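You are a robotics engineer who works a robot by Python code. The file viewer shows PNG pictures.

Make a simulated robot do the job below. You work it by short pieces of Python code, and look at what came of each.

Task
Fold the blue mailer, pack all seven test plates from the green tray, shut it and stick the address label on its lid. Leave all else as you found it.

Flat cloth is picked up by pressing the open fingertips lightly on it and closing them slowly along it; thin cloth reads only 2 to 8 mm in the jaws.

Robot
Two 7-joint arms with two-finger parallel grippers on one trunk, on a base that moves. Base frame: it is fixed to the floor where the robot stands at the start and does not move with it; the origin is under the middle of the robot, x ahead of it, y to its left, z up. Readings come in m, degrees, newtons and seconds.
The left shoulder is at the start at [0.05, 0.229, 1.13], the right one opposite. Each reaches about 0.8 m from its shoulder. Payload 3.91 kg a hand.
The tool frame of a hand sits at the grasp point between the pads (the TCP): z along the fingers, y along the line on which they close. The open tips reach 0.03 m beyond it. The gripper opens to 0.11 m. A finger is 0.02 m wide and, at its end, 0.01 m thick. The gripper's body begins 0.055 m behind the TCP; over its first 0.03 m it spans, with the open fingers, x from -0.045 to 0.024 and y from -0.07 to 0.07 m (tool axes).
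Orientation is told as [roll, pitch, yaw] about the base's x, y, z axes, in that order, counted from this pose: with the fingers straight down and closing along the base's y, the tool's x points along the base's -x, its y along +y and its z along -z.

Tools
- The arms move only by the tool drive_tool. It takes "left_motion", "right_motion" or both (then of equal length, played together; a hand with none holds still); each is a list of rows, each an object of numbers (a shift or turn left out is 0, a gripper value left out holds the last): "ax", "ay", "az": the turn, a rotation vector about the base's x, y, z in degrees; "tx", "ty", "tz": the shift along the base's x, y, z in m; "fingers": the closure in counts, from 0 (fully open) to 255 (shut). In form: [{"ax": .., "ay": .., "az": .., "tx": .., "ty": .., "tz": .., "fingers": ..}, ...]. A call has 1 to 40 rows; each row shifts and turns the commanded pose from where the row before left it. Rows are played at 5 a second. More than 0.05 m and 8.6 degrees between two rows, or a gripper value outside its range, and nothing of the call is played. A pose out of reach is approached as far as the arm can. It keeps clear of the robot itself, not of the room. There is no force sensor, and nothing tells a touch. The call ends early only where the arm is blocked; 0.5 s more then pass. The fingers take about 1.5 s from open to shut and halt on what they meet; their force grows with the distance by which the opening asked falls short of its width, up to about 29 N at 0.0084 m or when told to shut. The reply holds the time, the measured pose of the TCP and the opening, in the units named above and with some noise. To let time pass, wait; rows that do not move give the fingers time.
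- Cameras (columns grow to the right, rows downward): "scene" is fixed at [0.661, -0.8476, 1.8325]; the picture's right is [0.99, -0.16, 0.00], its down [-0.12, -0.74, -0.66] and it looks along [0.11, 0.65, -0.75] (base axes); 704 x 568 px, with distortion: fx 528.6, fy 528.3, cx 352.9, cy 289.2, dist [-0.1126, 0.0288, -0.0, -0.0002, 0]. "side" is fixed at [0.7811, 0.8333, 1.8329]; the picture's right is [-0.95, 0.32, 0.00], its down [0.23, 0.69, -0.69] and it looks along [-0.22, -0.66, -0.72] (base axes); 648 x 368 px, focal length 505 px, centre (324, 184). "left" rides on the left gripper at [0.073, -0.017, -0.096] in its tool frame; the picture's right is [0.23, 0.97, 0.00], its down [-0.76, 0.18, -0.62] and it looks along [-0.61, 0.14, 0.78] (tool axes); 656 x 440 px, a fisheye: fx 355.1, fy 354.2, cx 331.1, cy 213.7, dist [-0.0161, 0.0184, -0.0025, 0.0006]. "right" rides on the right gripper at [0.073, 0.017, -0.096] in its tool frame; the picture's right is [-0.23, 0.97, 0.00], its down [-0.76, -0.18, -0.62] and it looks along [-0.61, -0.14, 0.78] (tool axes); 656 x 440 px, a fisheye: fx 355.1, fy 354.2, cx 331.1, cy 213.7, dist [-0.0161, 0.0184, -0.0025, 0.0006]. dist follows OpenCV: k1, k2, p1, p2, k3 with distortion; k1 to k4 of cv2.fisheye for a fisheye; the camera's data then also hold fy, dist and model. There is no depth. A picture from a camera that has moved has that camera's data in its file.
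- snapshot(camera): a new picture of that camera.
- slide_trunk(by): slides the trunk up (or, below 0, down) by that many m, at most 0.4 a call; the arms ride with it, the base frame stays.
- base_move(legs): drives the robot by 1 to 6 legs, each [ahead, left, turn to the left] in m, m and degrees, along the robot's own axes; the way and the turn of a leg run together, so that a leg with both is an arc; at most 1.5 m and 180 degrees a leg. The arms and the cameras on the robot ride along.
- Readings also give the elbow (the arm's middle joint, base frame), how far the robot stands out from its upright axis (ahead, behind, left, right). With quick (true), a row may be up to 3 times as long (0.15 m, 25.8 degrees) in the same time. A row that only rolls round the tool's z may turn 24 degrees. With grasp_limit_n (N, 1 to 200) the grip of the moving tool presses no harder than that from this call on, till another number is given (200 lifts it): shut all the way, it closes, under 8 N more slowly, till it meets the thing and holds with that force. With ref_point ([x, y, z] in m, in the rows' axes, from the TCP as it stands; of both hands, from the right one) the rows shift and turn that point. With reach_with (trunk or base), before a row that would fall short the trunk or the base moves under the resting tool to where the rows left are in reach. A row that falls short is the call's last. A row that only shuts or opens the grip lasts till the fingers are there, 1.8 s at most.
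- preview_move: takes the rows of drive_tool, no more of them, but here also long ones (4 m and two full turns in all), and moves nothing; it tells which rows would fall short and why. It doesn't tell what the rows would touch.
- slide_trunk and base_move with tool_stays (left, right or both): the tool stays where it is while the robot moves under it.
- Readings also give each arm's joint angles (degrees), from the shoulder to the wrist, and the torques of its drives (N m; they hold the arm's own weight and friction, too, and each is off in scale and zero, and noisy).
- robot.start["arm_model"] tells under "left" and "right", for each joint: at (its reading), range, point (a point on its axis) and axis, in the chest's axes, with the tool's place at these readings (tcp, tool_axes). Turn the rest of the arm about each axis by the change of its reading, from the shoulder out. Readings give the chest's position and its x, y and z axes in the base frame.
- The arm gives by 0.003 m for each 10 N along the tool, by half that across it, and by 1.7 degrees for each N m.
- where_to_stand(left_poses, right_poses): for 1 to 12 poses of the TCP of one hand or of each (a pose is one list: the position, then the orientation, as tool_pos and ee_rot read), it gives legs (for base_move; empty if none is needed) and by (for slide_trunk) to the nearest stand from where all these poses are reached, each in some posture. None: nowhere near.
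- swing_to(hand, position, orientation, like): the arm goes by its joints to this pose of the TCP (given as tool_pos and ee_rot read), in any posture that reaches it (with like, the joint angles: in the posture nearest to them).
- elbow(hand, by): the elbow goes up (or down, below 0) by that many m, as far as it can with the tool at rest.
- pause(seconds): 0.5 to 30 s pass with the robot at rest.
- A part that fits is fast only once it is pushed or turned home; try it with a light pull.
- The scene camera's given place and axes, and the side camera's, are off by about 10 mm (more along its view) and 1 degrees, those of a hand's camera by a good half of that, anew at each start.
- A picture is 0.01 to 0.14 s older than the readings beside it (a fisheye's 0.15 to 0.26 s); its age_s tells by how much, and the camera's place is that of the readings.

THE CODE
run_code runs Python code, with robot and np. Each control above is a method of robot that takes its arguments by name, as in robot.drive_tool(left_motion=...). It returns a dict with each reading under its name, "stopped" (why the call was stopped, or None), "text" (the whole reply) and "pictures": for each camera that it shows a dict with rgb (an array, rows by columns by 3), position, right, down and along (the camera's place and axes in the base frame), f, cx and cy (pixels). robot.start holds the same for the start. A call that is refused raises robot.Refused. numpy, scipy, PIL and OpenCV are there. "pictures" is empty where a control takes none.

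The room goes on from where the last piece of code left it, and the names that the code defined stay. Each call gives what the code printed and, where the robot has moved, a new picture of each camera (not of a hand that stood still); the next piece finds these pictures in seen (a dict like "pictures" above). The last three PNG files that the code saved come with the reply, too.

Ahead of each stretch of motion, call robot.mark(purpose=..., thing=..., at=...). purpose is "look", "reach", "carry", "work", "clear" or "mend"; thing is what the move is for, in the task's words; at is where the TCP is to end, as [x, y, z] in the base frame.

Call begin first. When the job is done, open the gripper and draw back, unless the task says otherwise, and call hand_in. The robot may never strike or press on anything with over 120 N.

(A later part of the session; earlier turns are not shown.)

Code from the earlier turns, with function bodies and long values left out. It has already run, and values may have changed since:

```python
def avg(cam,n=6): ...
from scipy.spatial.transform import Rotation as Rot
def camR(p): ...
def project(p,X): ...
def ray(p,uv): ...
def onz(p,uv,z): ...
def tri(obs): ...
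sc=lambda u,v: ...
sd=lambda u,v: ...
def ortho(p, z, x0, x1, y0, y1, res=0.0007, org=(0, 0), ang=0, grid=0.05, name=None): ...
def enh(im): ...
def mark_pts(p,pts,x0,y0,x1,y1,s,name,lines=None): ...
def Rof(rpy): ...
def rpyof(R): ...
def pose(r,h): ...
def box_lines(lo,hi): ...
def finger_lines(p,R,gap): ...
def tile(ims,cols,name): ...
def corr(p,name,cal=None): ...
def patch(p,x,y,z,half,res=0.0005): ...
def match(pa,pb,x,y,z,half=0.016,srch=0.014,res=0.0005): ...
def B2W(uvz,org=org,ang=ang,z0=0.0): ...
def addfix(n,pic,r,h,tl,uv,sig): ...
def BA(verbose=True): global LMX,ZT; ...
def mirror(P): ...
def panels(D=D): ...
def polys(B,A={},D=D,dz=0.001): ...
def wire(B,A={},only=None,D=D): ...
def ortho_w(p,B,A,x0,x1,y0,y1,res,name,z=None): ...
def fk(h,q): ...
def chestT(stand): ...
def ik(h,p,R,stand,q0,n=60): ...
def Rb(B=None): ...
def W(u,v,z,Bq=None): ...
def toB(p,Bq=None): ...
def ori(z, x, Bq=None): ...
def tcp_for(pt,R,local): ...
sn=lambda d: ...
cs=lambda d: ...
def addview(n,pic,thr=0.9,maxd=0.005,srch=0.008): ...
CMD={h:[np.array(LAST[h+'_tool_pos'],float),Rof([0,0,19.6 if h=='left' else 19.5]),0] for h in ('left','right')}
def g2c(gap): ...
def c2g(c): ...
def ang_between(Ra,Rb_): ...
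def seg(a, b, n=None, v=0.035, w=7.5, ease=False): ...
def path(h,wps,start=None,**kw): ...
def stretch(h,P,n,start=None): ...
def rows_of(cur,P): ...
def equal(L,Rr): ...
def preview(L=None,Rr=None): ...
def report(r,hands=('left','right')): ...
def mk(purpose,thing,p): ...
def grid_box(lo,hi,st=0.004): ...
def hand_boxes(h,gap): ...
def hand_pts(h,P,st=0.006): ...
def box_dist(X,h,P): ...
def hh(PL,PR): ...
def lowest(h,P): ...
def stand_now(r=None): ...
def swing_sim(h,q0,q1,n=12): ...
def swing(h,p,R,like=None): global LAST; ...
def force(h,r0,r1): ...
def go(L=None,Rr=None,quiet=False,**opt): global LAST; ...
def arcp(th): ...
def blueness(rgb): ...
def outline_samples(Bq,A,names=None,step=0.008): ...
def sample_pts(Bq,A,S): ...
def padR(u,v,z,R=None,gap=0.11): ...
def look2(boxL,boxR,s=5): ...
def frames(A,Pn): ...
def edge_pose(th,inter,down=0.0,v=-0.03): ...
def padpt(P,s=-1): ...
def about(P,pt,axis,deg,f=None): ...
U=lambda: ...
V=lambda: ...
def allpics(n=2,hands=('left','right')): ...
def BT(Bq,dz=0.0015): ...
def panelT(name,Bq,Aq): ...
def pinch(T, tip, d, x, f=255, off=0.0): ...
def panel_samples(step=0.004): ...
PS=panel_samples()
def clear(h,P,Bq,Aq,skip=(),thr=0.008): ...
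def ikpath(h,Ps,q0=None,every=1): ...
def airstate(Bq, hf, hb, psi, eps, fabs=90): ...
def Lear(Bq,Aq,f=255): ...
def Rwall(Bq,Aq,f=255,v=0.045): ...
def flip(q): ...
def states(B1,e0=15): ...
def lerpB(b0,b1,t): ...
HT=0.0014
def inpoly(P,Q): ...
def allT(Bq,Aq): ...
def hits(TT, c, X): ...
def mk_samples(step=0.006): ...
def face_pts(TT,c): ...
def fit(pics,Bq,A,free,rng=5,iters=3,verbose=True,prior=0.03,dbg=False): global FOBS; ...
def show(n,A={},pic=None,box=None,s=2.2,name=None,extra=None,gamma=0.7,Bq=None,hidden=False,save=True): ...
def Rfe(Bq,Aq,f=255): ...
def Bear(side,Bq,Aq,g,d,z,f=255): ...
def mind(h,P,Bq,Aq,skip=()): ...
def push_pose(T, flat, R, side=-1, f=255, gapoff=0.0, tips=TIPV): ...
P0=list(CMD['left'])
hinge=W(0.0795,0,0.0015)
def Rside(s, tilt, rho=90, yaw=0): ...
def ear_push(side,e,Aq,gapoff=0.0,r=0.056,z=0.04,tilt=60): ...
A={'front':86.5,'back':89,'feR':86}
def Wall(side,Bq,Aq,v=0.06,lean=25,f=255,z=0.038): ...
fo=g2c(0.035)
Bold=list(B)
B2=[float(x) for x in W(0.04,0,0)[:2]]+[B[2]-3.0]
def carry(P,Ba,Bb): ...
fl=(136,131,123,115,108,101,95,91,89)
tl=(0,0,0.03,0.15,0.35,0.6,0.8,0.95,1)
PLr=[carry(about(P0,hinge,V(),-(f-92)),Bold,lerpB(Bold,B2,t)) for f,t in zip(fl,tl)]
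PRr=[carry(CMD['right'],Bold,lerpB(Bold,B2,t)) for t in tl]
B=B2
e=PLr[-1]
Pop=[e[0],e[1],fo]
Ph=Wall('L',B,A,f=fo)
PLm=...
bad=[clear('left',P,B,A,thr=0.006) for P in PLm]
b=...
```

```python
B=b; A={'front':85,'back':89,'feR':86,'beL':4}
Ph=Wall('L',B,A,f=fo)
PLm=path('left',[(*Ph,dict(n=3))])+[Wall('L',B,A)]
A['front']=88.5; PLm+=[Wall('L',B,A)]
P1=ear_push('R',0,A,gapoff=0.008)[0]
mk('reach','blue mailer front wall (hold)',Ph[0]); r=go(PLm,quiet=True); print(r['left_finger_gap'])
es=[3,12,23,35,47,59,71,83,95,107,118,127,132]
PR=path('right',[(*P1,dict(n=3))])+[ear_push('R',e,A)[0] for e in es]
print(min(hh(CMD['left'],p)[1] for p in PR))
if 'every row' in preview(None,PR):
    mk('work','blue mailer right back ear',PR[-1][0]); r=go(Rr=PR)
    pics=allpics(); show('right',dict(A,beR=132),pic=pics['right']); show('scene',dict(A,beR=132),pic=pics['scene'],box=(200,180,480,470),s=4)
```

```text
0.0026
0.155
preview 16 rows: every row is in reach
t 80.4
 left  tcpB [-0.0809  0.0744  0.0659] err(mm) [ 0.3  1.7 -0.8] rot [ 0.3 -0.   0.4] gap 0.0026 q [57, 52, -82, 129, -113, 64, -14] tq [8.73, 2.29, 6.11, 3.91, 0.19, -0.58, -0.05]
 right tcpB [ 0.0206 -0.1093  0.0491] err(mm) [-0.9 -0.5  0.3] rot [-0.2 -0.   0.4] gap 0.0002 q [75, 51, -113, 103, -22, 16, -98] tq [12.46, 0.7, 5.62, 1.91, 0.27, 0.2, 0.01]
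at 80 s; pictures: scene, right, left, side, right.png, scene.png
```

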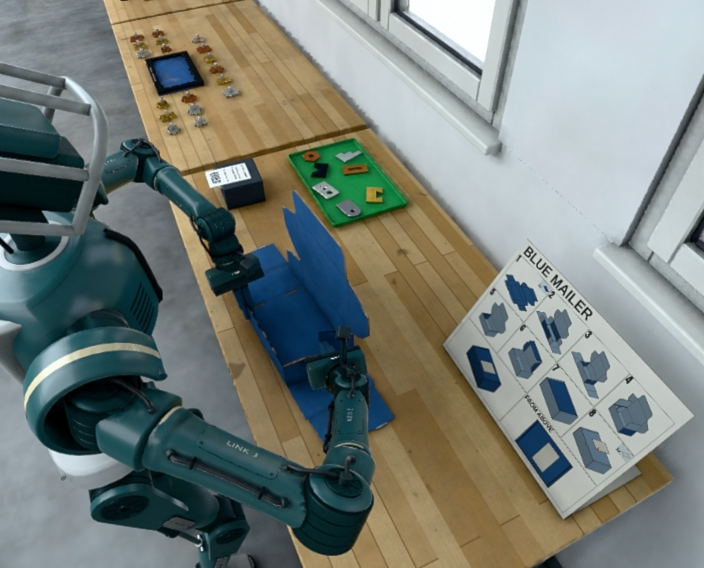

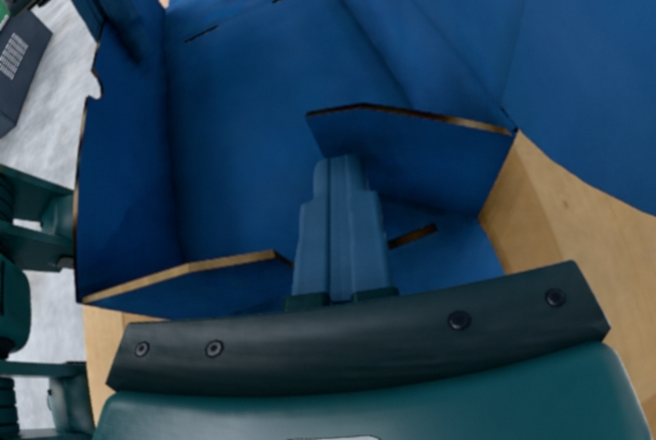

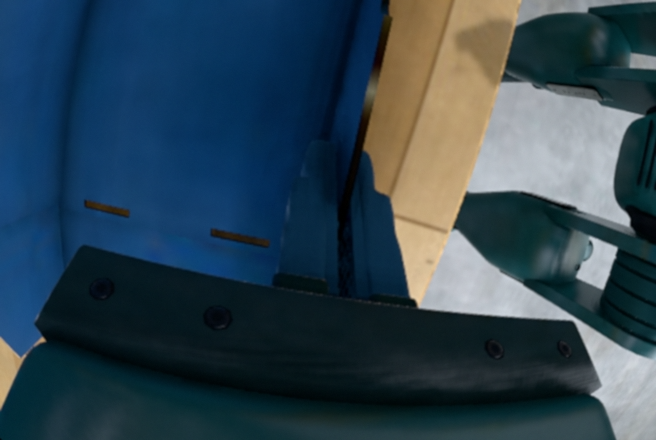

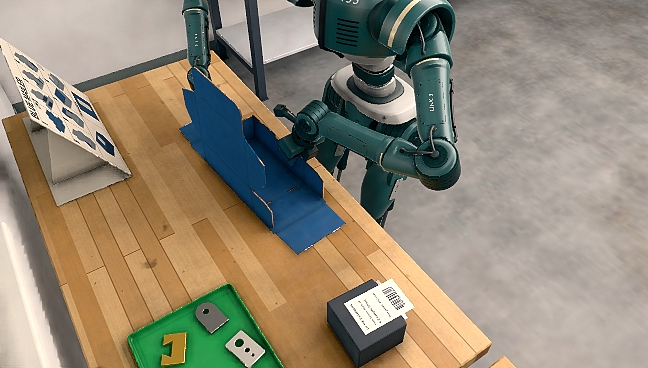

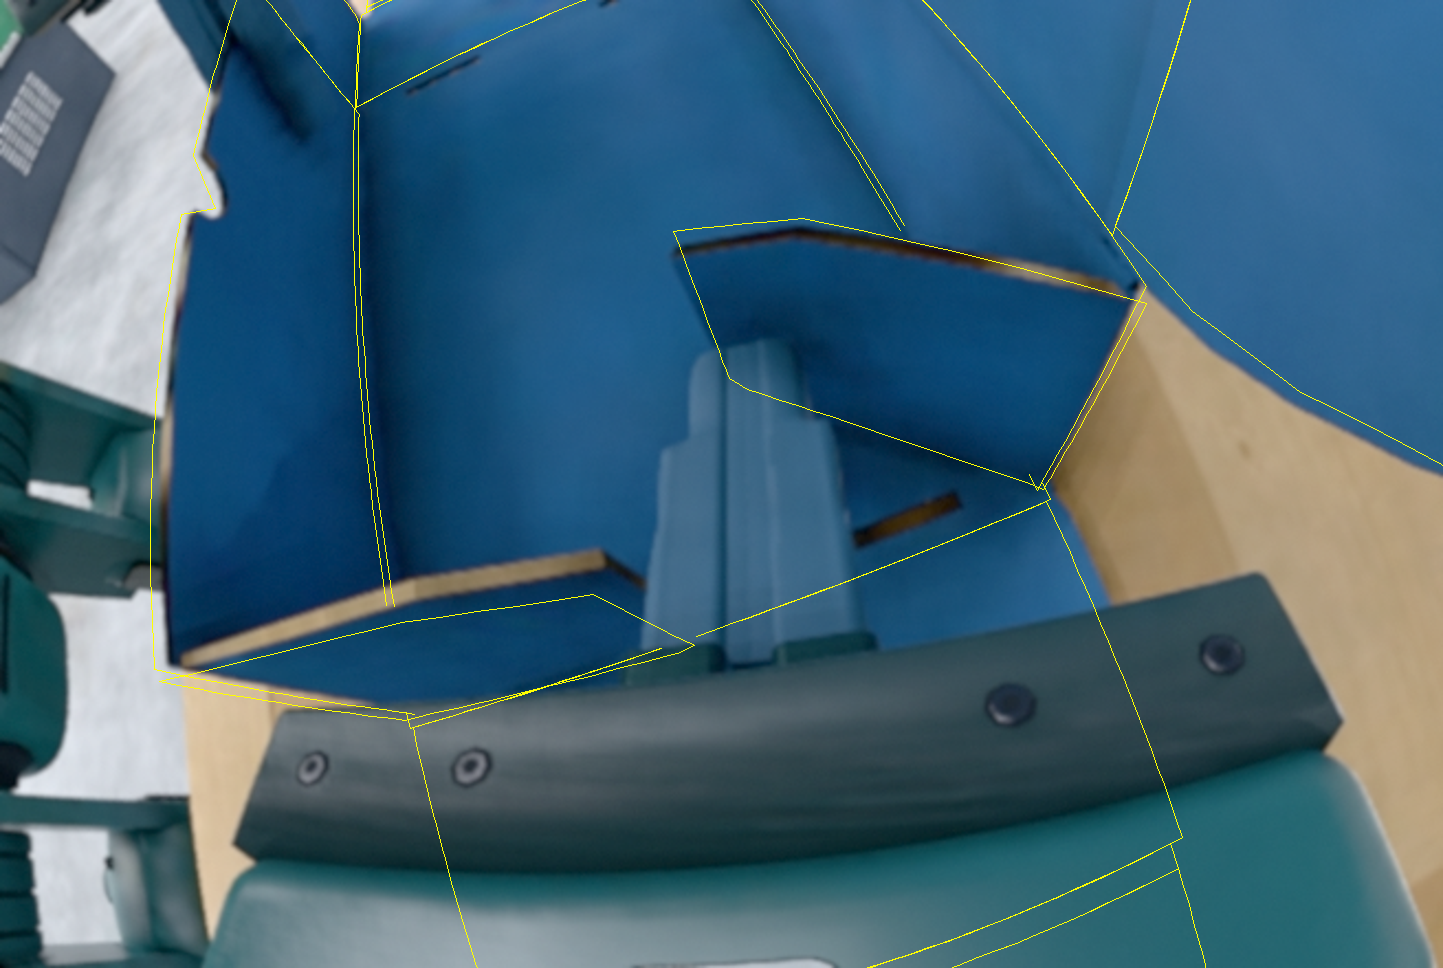

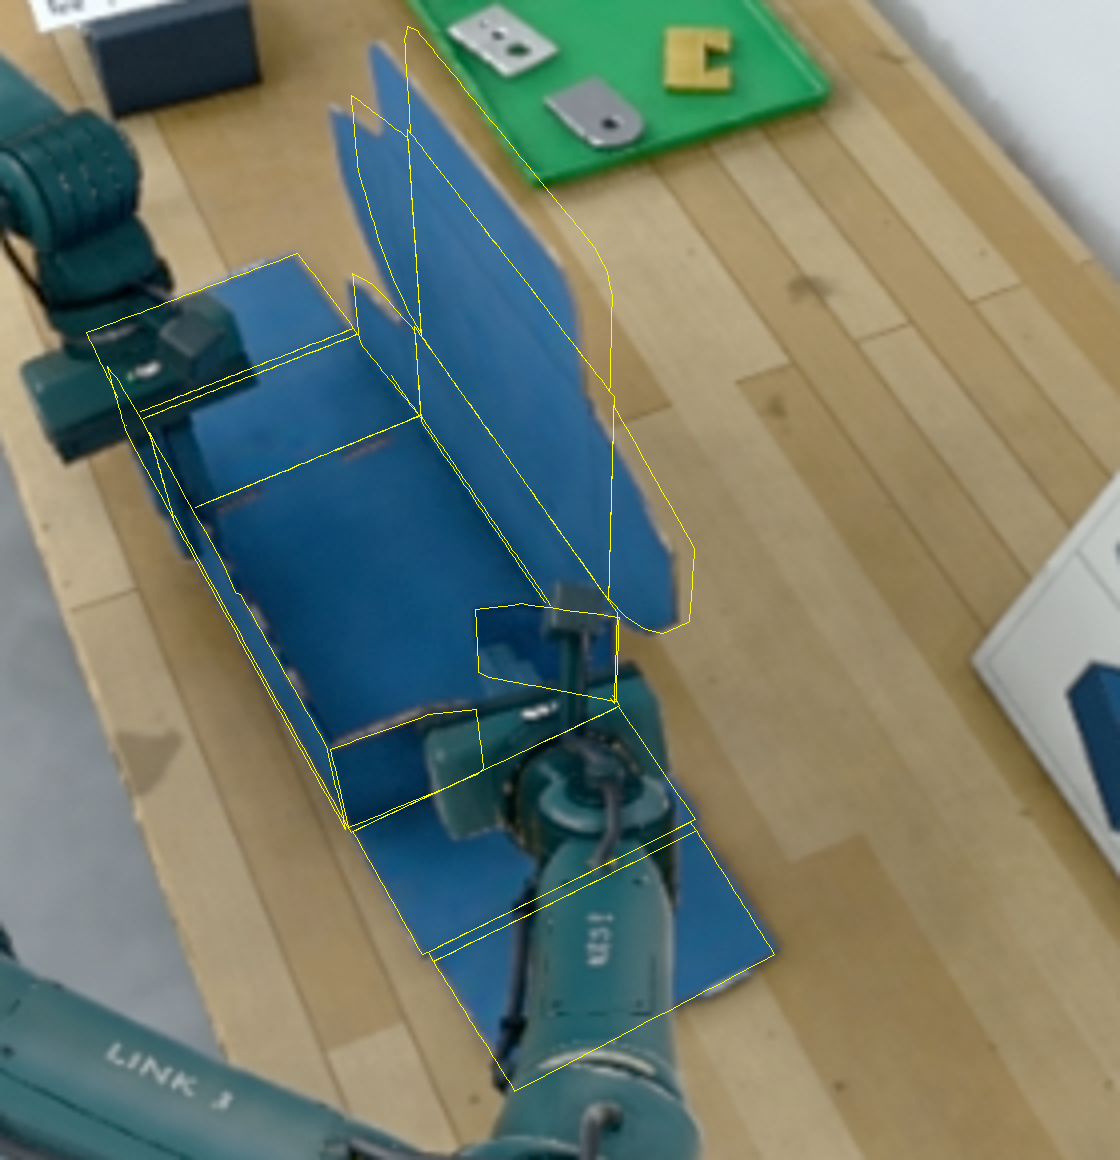

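```python
A.update(beR=85,feR=87,back=89)
def sideA(side,Aq,th,be):
    a=dict(Aq); a['out'+side]=th; a['rid'+side]=min(90,be*0.6); a['in'+side]=be-a['rid'+side]; return a
def flap_pose(side,Aq,th,be,tilt,rho,r,Bq=None,u=-0.003,m=None,extra=0.0):
    h='left' if side=='L' else 'right'; s=1 if side=='L' else -1; Bq=Bq or B
    a=sideA(side,Aq,th,be); T=panelT('in'+side,Bq,a); R=Rside(s,tilt,rho); flat=(u,s*(0.207+r))
    X=(PS['in'+side]@T.T)[:,:3]; n=-T[:3,2]
    if m is None:
        P=push_pose(T,flat,R)
    else: # inner finger pushes; outer pad stays m outside the wall's top
        top=(panelT('out'+side,Bq,a)@np.array([0,s*0.201,-HT,1]))[:3]; gap=0.0
        for i in range(25):
            tips=np.array([[x,-s*(gap/2+y),0.03] for x in(-.01,.01) for y in(0,.01)])
            P=push_pose(T,flat,R,tips=tips); yt=s*((top-P[0])@R[:,1])   # wall top, outward along closing axis
            gap=float(np.clip(gap+0.7*(yt+m-gap/2),0,0.11))
        P[2]=g2c(gap)
    for i in range(6):
        d=box_dist(X,h,P); pen=min(d['f+'],d['f-'])-HT
        if pen>-0.0003: break
        P[0]=P[0]+n*(-pen+0.0005)
    P[0]=P[0]-n*extra
    return P,a
plan1=[(9,0,60,0,0.066),(14,0,58,0,0.064),(21,0,55,0,0.061),(29,0,52,8,0.059),(37,0,49,20,0.058),(45,0,45,32,0.058)]
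plan2=[(53,0,40,45,0.058),(61,0,35,58,0.058),(69,0,30,70,0.058),(77,0,24,81,0.058),(84,0,18,88,0.058),(90,0,13,90,0.058)]
for p in plan1+plan2:
    P,a=flap_pose('R',A,*p); print(p,toB(P[0]+P[1][:,2]*.03).round(3),clear('right',P,B,a,thr=0.006),hh(CMD['left'],P))
plan3=[(90,be,t,90,0.058,None,-0.003,m) for be,t,m in ((12,12,.004),(28,11,.008),(45,10,.012),(62,9,.014),(78,8,.014),(92,7,.012),(106,6,.008),(120,4,.004),(134,3,.002),(148,2,.001),(160,1,0),(172,0,0),(180,0,0))]
for p in plan3:
    P,a=flap_pose('R',A,*p); print(p[1],toB(P[0]+P[1][:,2]*.03).round(3),round(c2g(P[2]),3),clear('right',P,B,a,thr=0.006),hh(CMD['left'],P))
print(ikpath('right',[flap_pose('R',A,*p)[0] for p in (plan1+plan2+plan3)[::3]]))
```

```text
(9, 0, 60, 0, 0.066) [-0.003 -0.277  0.01 ] ['inR/f+:0', 'inR/f-:0', 'table/f+:1'] ('f-', 0.329)
(14, 0, 58, 0, 0.064) [-0.003 -0.273  0.023] ['inR/f+:0', 'inR/f-:0'] ('f-', 0.325)
(21, 0, 55, 0, 0.061) [-0.003 -0.266  0.04 ] ['inR/f+:0', 'inR/f-:0', 'inR/w+:4', 'inR/w-:4'] ('f-', 0.315)
(29, 0, 52, 8, 0.059) [-0.008 -0.257  0.059] ['inR/f+:0', 'inR/f-:1', 'inR/w+:2', 'inR/w-:2'] ('f-', 0.299)
(37, 0, 49, 20, 0.058) [-0.008 -0.246  0.076] ['inR/f+:0', 'inR/f-:4', 'inR/w+:2', 'inR/w-:2'] ('f+', 0.281)
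(45, 0, 45, 32, 0.058) [-0.006 -0.233  0.093] ['inR/f+:-0', 'inR/f-:5', 'inR/w+:2', 'inR/w-:3'] ('f+', 0.262)
(53, 0, 40, 45, 0.058) [-0.003 -0.219  0.107] ['inR/f+:0', 'inR/w+:2', 'inR/w-:6'] ('f+', 0.244)
(61, 0, 35, 58, 0.058) [ 0.    -0.203  0.119] ['inR/f+:0', 'inR/w+:2'] ('body', 0.225)
(69, 0, 30, 70, 0.058) [ 0.002 -0.185  0.13 ] ['inR/f+:0', 'inR/w+:4'] ('body', 0.196)
(77, 0, 24, 81, 0.058) [ 0.002 -0.165  0.137] ['inR/f+:0', 'inR/w+:5'] ('body', 0.166)
(84, 0, 18, 88, 0.058) [-0.002 -0.147  0.142] ['inR/f+:0', 'inR/w+:6'] ('body', 0.139)
(90, 0, 13, 90, 0.058) [-0.003 -0.132  0.144] ['inR/f+:0'] ('body', 0.116)
12 [-0.003 -0.128  0.141] 0.02 ['inR/f+:0'] ('body', 0.11)
28 [-0.003 -0.121  0.134] 0.038 ['inR/f+:1'] ('body', 0.099)
45 [-0.003 -0.114  0.123] 0.054 ['inR/f+:0'] ('body', 0.087)
62 [-0.003 -0.107  0.109] 0.066 ['inR/f+:-0'] ('body', 0.075)
78 [-0.003 -0.101  0.094] 0.072 ['inR/f+:0'] ('body', 0.066)
92 [-0.003 -0.097  0.08 ] 0.073 ['inR/f+:-0'] ('body', 0.062)
106 [-0.003 -0.094  0.067] 0.068 ['feR/f-:5', 'beR/f-:3', 'inR/f+:0'] ('body', 0.059)
120 [-0.003 -0.094  0.054] 0.06 ['feR/f-:1', 'beR/f-:-1', 'outR/f-:2', 'outR/w-:4', 'ridR/f-:4', 'ridR/w-:4', 'inR/f+:1'] ('body', 0.056)
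134 [-0.003 -0.097  0.043] 0.05 ['feR/f-:-1', 'feR/w-:1', 'beR/f-:-3', 'outR/f-:-0', 'outR/w-:1', 'ridR/f-:2', 'ridR/w-:2', 'inR/f+:1'] ('body', 0.057)
148 [-0.003 -0.102  0.033] 0.038 ['feR/f-:-1', 'feR/w-:-0', 'beR/f-:-4', 'outR/f-:-1', 'outR/w-:-0', 'ridR/f-:1', 'ridR/w-:1', 'inR/f+:1'] ('body', 0.061)
160 [-0.003 -0.107  0.028] 0.028 ['feR/f-:-1', 'feR/w-:-1', 'beR/f-:-4', 'outR/f-:-1', 'outR/w-:-1', 'ridR/f-:-0', 'ridR/w-:-0', 'inR/f+:1', 'inR/f-:6', 'inR/w-:6'] ('body', 0.066)
172 [-0.003 -0.113  0.025] 0.017 ['feR/f-:-1', 'feR/w-:-0', 'beR/f-:-3', 'outR/f-:-0', 'outR/w-:-0', 'ridR/f-:-0', 'ridR/w-:-0', 'inR/f+:0', 'inR/f-:6', 'inR/w+:4', 'inR/w-:6'] ('body', 0.07)
180 [-0.003 -0.117  0.024] 0.009 ['feR/f+:6', 'feR/f-:-1', 'feR/w+:6', 'feR/w-:-0', 'beR/f-:-3', 'outR/f+:6', 'outR/f-:-0', 'outR/w+:6', 'outR/w-:-0', 'ridR/f+:-0', 'ridR/f-:-0', 'ridR/w+:-0', 'ridR/w-:-0', 'inR/f+:-0', 'inR/f-:6', 'inR/w+:-0', 'inR/w-:6'] ('body', 0.074)
[([54, 67, -88, 83, -29, 60, -113], np.float64(0.0)), ([56, 73, -81, 98, -46, 56, -100], np.float64(0.0)), ([62, 70, -74, 110, -67, 61, -107], np.float64(0.0)), ([74, 57, -77, 116, -84, 74, -115], np.float64(0.0)), ([86, 44, -87, 115, -89, 80, -110], np.float64(0.0)), ([86, 38, -93, 113, -93, 77, -106], np.float64(0.0)), ([83, 33, -98, 110, -98, 76, -103], np.float64(0.0)), ([81, 31, -101, 107, -102, 76, -102], np.float64(0.0)), ([80, 32, -102, 107, -103, 77, -103], np.float64(0.0))]
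at 80 s; pictures: none, as the robot has not moved
```

```python
Ps,_=flap_pose('R',A,*plan1[0]); Ps[0]=Ps[0]+[0,0,0.002]
Po=[Ps[0]-V()*0.024,Ps[1],255]
c=CMD['right']
PR=path('right',[(c[0]+Rb()@np.array([-0.002,-0.06,0.005]),None,None,dict(n=3)),(Po[0]+[0,0,0.035],Po[1],None,dict(n=5)),(*Po,dict(n=3))])
Lh=list(CMD['left']); piv=W(0,0.287,0.0)
PL=[Lh]*8+[about(Lh,piv,U(),-a_) for a_ in (1.5,3,4)]
print([clear('right',P,B,A,thr=0.005) for P in PR[2:]])
if 'every row' in preview(PL,PR):
    mk('reach','blue mailer right side flap',Po[0]); r=go(PL,PR)
    pics=allpics()
    b,a=fit(pics,B,dict(A,rx=-4/0.3,z=20),['x','y','th','back','z','rx','ry','outR','beR'],rng=5,iters=4)
    show('right',a,pic=pics['right'],Bq=b)
    print(toB((panelT('inR',b,a)@[0,-0.2865,-HT,1])[:3]))
```

```text
[[], [], [], [], [], [], [], [], ['table/f+:3']]
preview 11 rows: every row is in reach
t 83.2
 left  tcpB [-0.0804  0.0771  0.0817] err(mm) [ 0.8 -0.8  0.2] rot [0.3 0.  0. ] gap 0.0026 q [56, 55, -80, 130, -109, 60, -18] tq [7.94, 2.94, 6.05, 3.35, 0.24, -0.5, 0.08]
 right tcpB [-0.0041 -0.3278  0.0276] err(mm) [-1.1 -0.6  0.7] rot [-0.   0.   0.1] gap 0.0002 q [69, 67, -110, 79, -18, 62, -122] tq [10.8, 3.54, 4.58, 0.44, 0.58, 0.43, 0.03]
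fit [0.6575, -0.1404, 20.2309] {'front': 88.5, 'back': 90.5, 'feR': 87.0, 'beL': 4.0, 'beR': 39.0, 'rx': -12.8, 'z': 16.6, 'ry': 5.1, 'outR': 0.2} n {'scene': 241, 'side': 268, 'right': 57} med 0.59 sd {'x': 0.1, 'y': 0.3, 'th': 0.1, 'back': 0.3, 'z': 0.4, 'rx': 0.4, 'ry': 0.7, 'outR': 0.3, 'beR': 11.4}
[ 0.0001 -0.2876  0.0365]
at 83 s; pictures: scene, right, left, side, right.png
```

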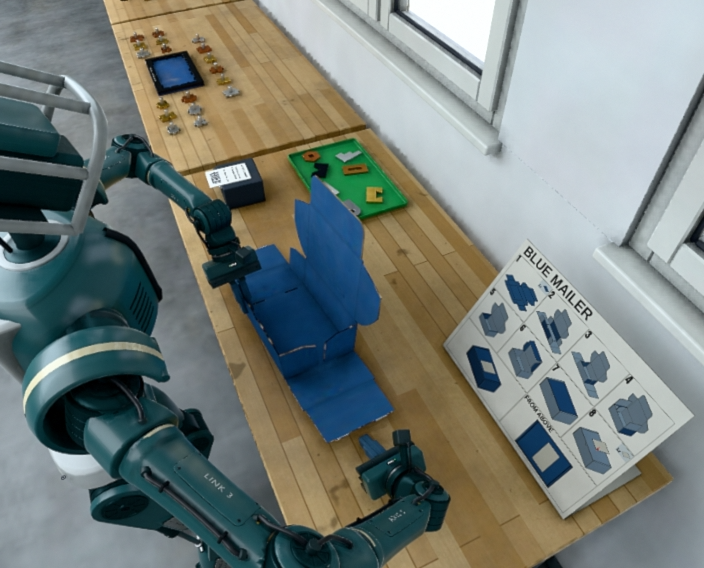

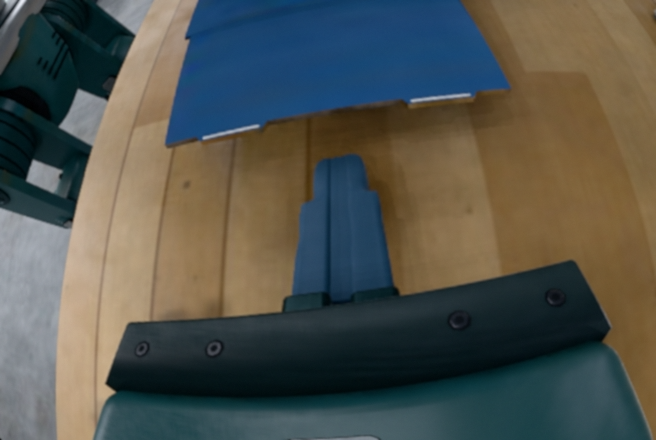

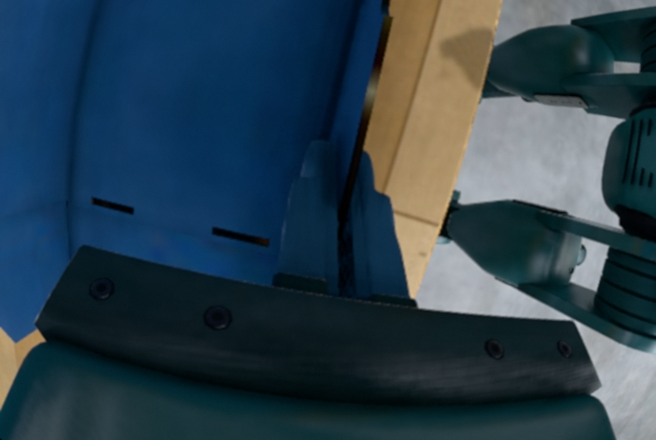

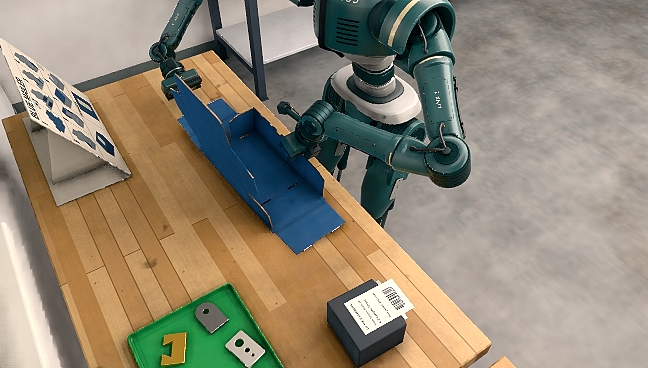

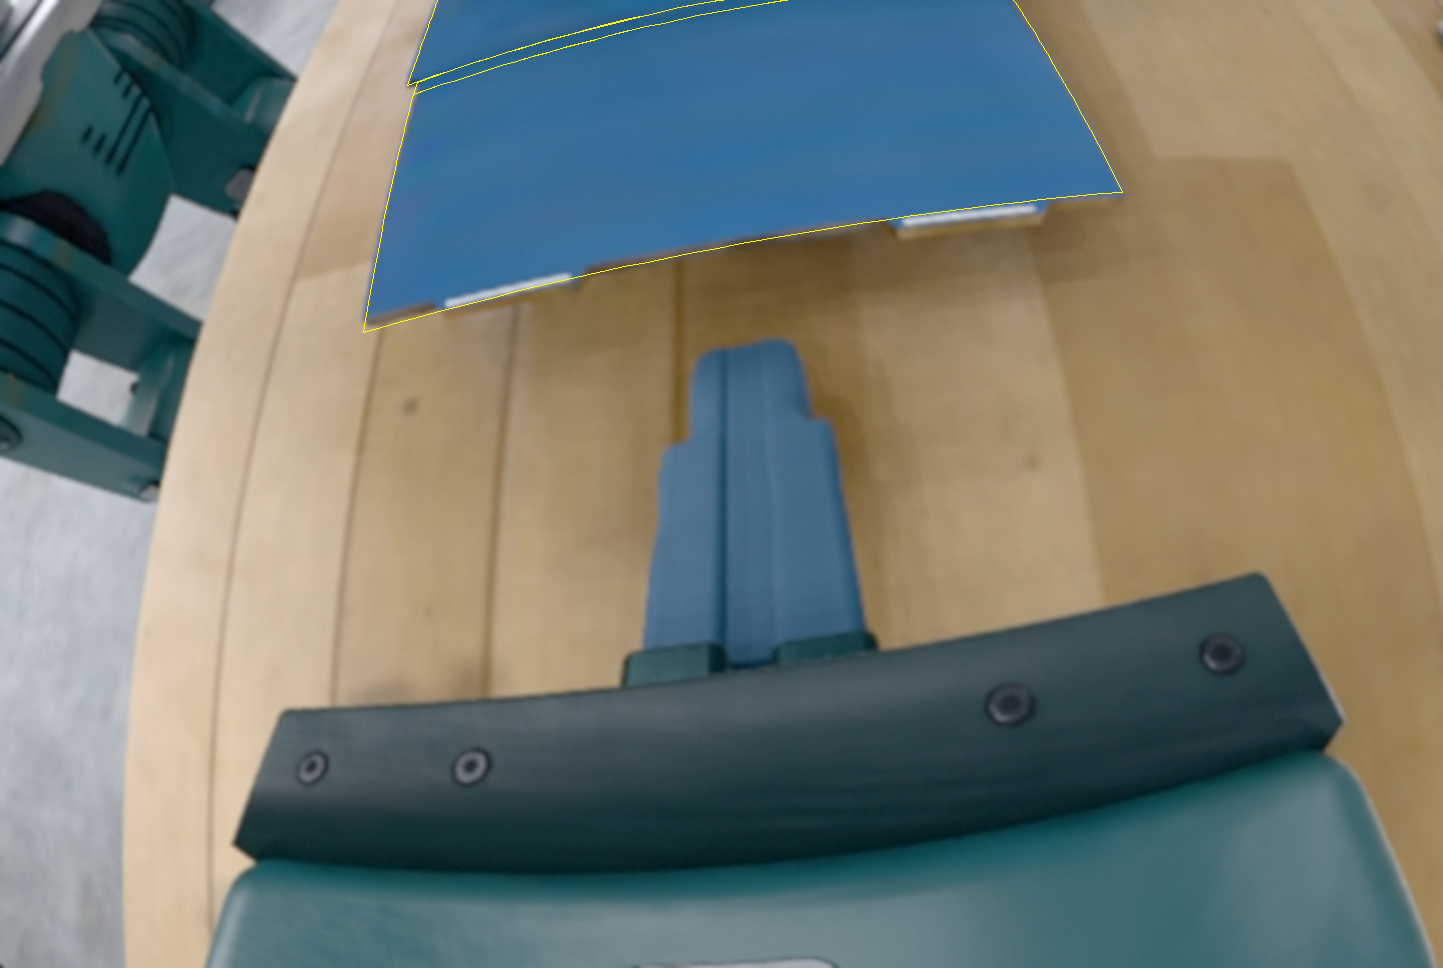

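```python
PR=path('right',[(Ps[0]+V()*0.004+[0,0,0.002],None,None,dict(n=2))])+[flap_pose('R',A,*p)[0] for p in plan1[1:]]
Lp=[Lh[0]-[0,0,0.002],Lh[1],255]
PL=[CMD['left']]*2+[about(Lh,piv,U(),-a_) for a_ in (2.6,1.0)]+[Lp]*3
mk('work','blue mailer right side wall',PR[-1][0]); r=go(PL,PR)
pics=allpics()
b,a=fit(pics,B,sideA('R',A,45,0),['x','y','th','back','z','rx','ry','outR','inR'],rng=5,iters=4)
show('right',a,pic=pics['right'],Bq=b); show('scene',a,pic=pics['scene'],Bq=b,box=(200,180,480,470),s=4);
```

```text
Traceback (most recent call last):
  File "code56", line 5, in <module>
    mk('work','blue mailer right side wall',PR[-1][0]); r=go(PL,PR)
                                                          ~~^^^^^^^
  File "code20", line 11, in go
    r=robot.drive_tool(**kw); LAST=r
Refused: row 6 steps farther than a row can; nothing moved
at 83 s; pictures: scene, side
```

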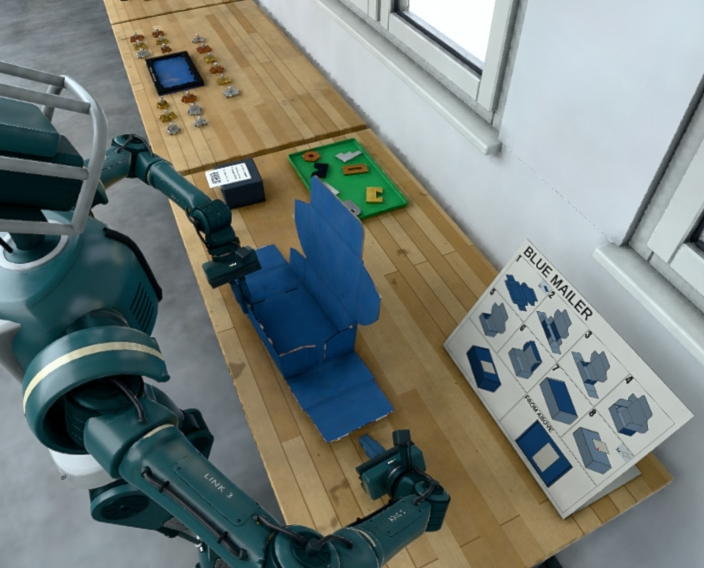

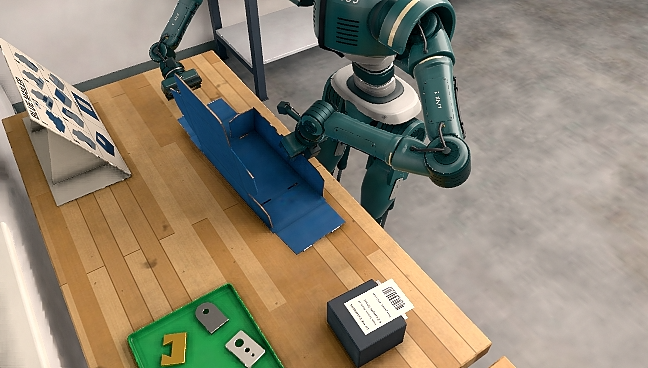

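```python
def interp(a,b,f):
    rv=Rot.from_matrix(b[1]@a[1].T).as_rotvec()
    return [a[0]+(b[0]-a[0])*f,Rot.from_rotvec(rv*f).as_matrix()@a[1],int(round(a[2]+(b[2]-a[2])*f))]
def dense(L=None,Rr=None,v=0.045,w=8.2):
    L,Rr=equal(L,Rr); S={h:[CMD[h]]+P for h,P in (('left',L),('right',Rr)) if P}; n=len(L or Rr)
    c=np.array([max([1]+[max(np.linalg.norm(Q[i+1][0]-Q[i][0])/v,ang_between(Q[i][1],Q[i+1][1])/w) for Q in S.values()]) for i in range(n)])
    if c.max()<=1: return L,Rr
    cum=np.r_[0,np.cumsum(c)]; m=int(np.ceil(cum[-1]-1e-6)); ts=np.interp(np.arange(1,m+1)*cum[-1]/m,cum,np.arange(n+1)); out={}
    for h,Q in S.items(): out[h]=[interp(Q[min(int(t-1e-9),n-1)],Q[min(int(t-1e-9),n-1)+1],t-min(int(t-1e-9),n-1)) for t in ts]
    return out.get('left'),out.get('right')
mk('work','blue mailer right side wall',PR[-1][0]); r=go(*dense(PL,PR))
pics=allpics()
b,a=fit(pics,B,sideA('R',A,45,0),['x','y','th','back','z','rx','ry','outR','inR'],rng=5,iters=4)
show('right',a,pic=pics['right'],Bq=b); show('scene',a,pic=pics['scene'],Bq=b,box=(200,180,480,470),s=4);
```

```text
t 85.4
 left  tcpB [-0.0819  0.0723  0.0668] err(mm) [-0.7 -0.4  2.1] rot [-0.1  0.1 -0.3] gap 0.0026 q [56, 51, -82, 128, -113, 64, -16] tq [8.04, 3.74, 5.2, 3.12, 0.12, -0.22, 0.23]
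 right tcpB [-0.0056 -0.2542  0.1131] err(mm) [ 0.5  0.4 -1.1] rot [-0.5 -0.2  0.4] gap 0.0002 q [88, 71, -110, 106, -50, 50, -112] tq [9.66, -0.42, 5.91, 1.01, 0.79, 0.07, 0.02]
fit [0.6573, -0.1437, 19.8467] {'front': 88.5, 'back': 84.3, 'feR': 87.0, 'beL': 4.0, 'beR': 85.0, 'outR': 39.2, 'ridR': 0.0, 'inR': 14.5, 'z': -0.7, 'rx': -2.4, 'ry': -4.1} n {'scene': 371, 'side': 333, 'left': 17, 'right': 133} med 0.38 sd {'x': 0.1, 'y': 0.3, 'th': 0.1, 'back': 0.2, 'z': 0.3, 'rx': 0.3, 'ry': 0.5, 'outR': 0.3, 'inR': 0.6}
at 85 s; pictures: scene, right, left, side, right.png, scene.png
```

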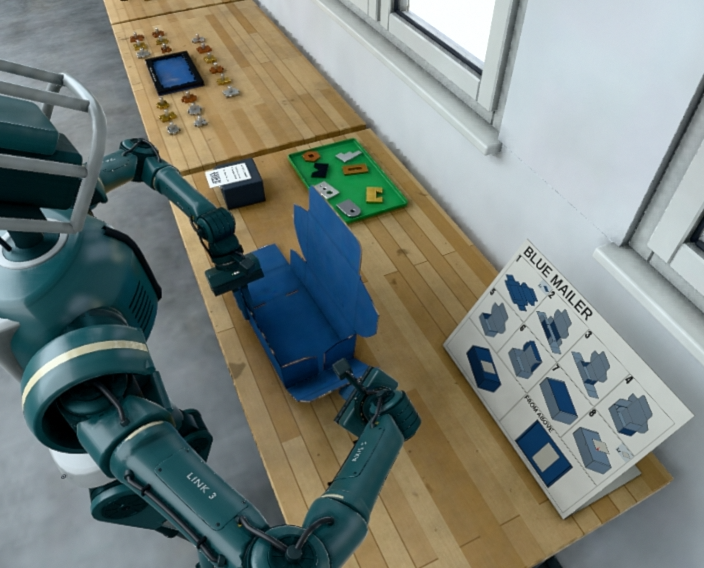

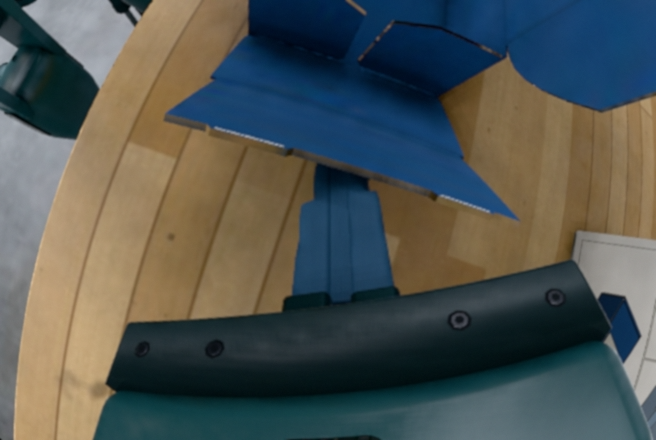

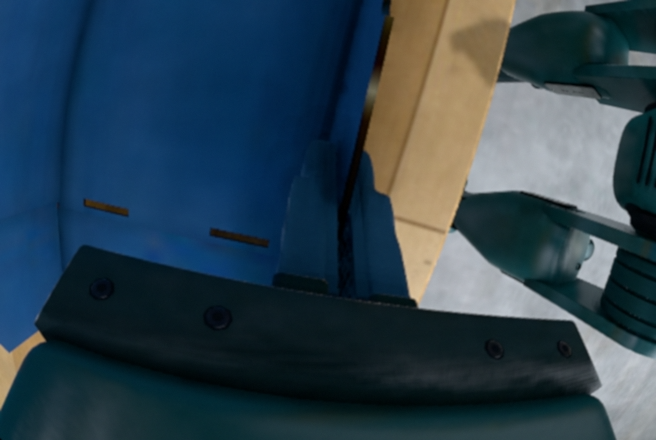

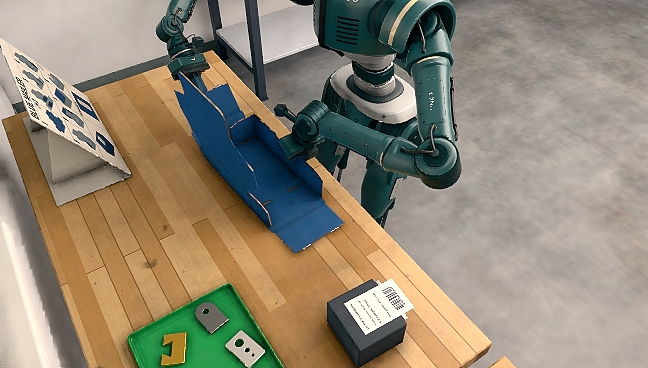

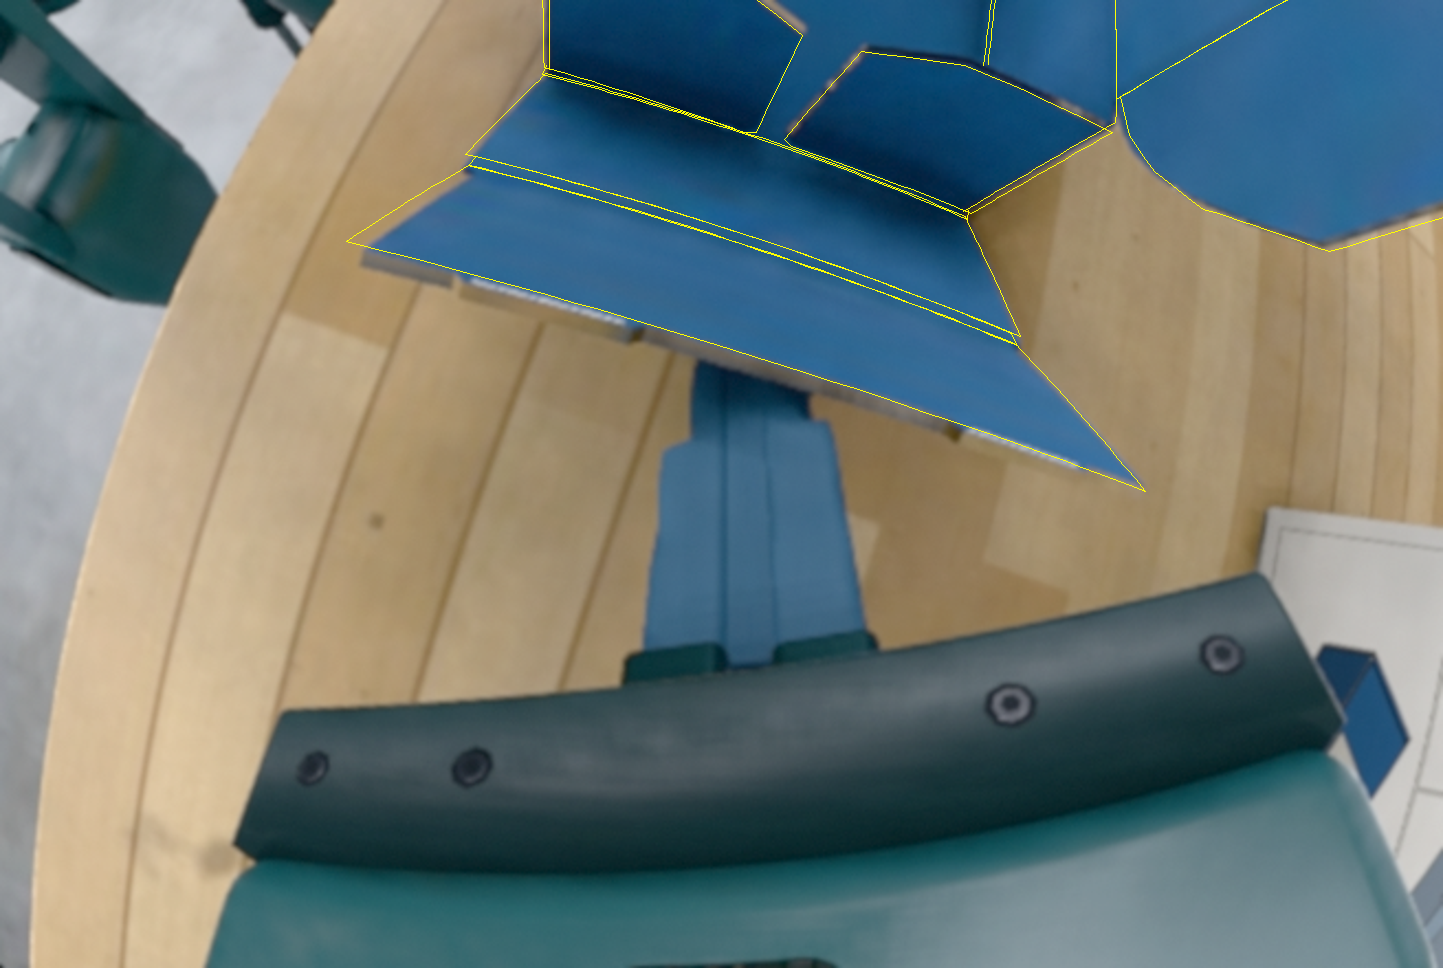

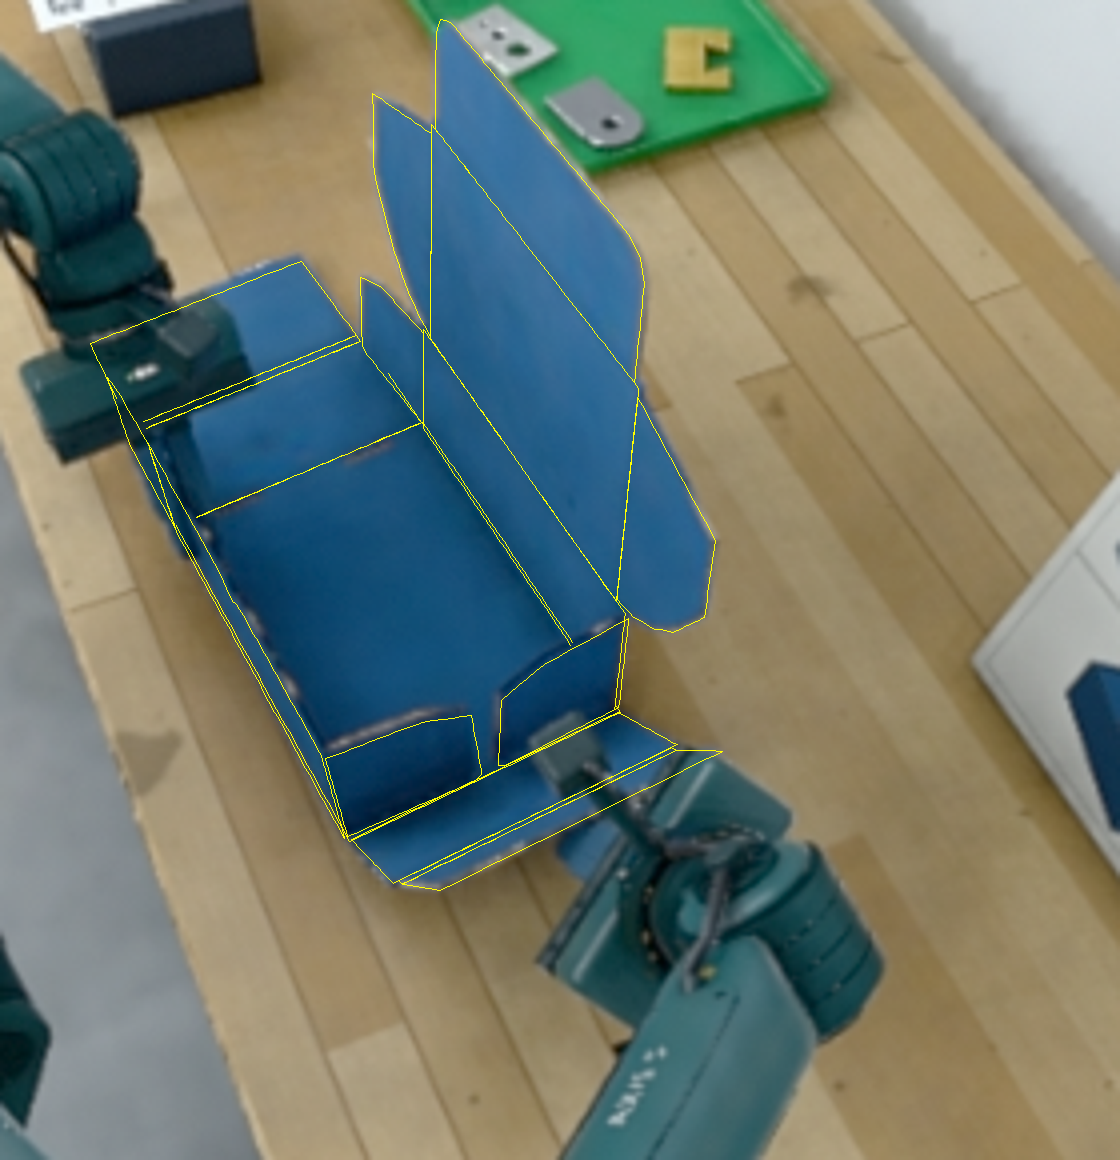

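```python
PR=[flap_pose('R',A,*p)[0] for p in plan2+plan3[:4]]
mk('work','blue mailer right side wall',PR[-1][0]); r=go(*dense(None,PR))
pics=allpics()
b,a=fit(pics,B,dict(sideA('R',A,88,65),feR=90,beR=90,back=86),['x','y','th','back','outR','inR'],rng=5,iters=4)
show('right',a,pic=pics['right'],Bq=b); show('scene',a,pic=pics['scene'],Bq=b,box=(200,180,480,470),s=4);  show('side',a,pic=pics['side'],Bq=b,box=(150,40,390,270),s=5);
```

```text
t 88.4
 left  tcpB [-0.0817  0.0724  0.0665] err(mm) [-0.5 -0.2  1.8] rot [0.3 0.  0.2] gap 0.0026 q [56, 51, -82, 128, -113, 64, -15] tq [7.41, 3.64, 5.37, 3.12, 0.33, -0.5, -0.05]
 right tcpB [-0.0025 -0.1124  0.1406] err(mm) [ 0.5 -0.5  1.7] rot [ 0.  -0.3  0. ] gap 0.0649 q [102, 35, -112, 113, -84, 64, -106] tq [12.08, -0.12, 5.19, -0.52, -0.01, -0.04, -0.05]
fit [0.6566, -0.1407, 20.1346] {'front': 88.5, 'back': 85.3, 'feR': 90.0, 'beL': 4.0, 'beR': 90.0, 'outR': 89.7, 'ridR': 39.0, 'inR': 48.7} n {'scene': 241, 'side': 338, 'left': 17, 'right': 105} med 0.38 sd {'x': 0.1, 'y': 0.2, 'th': 0.1, 'back': 0.1, 'outR': 0.3, 'inR': 1.3}
at 88 s; pictures: scene, right, side, right.png, scene.png, side.png
```

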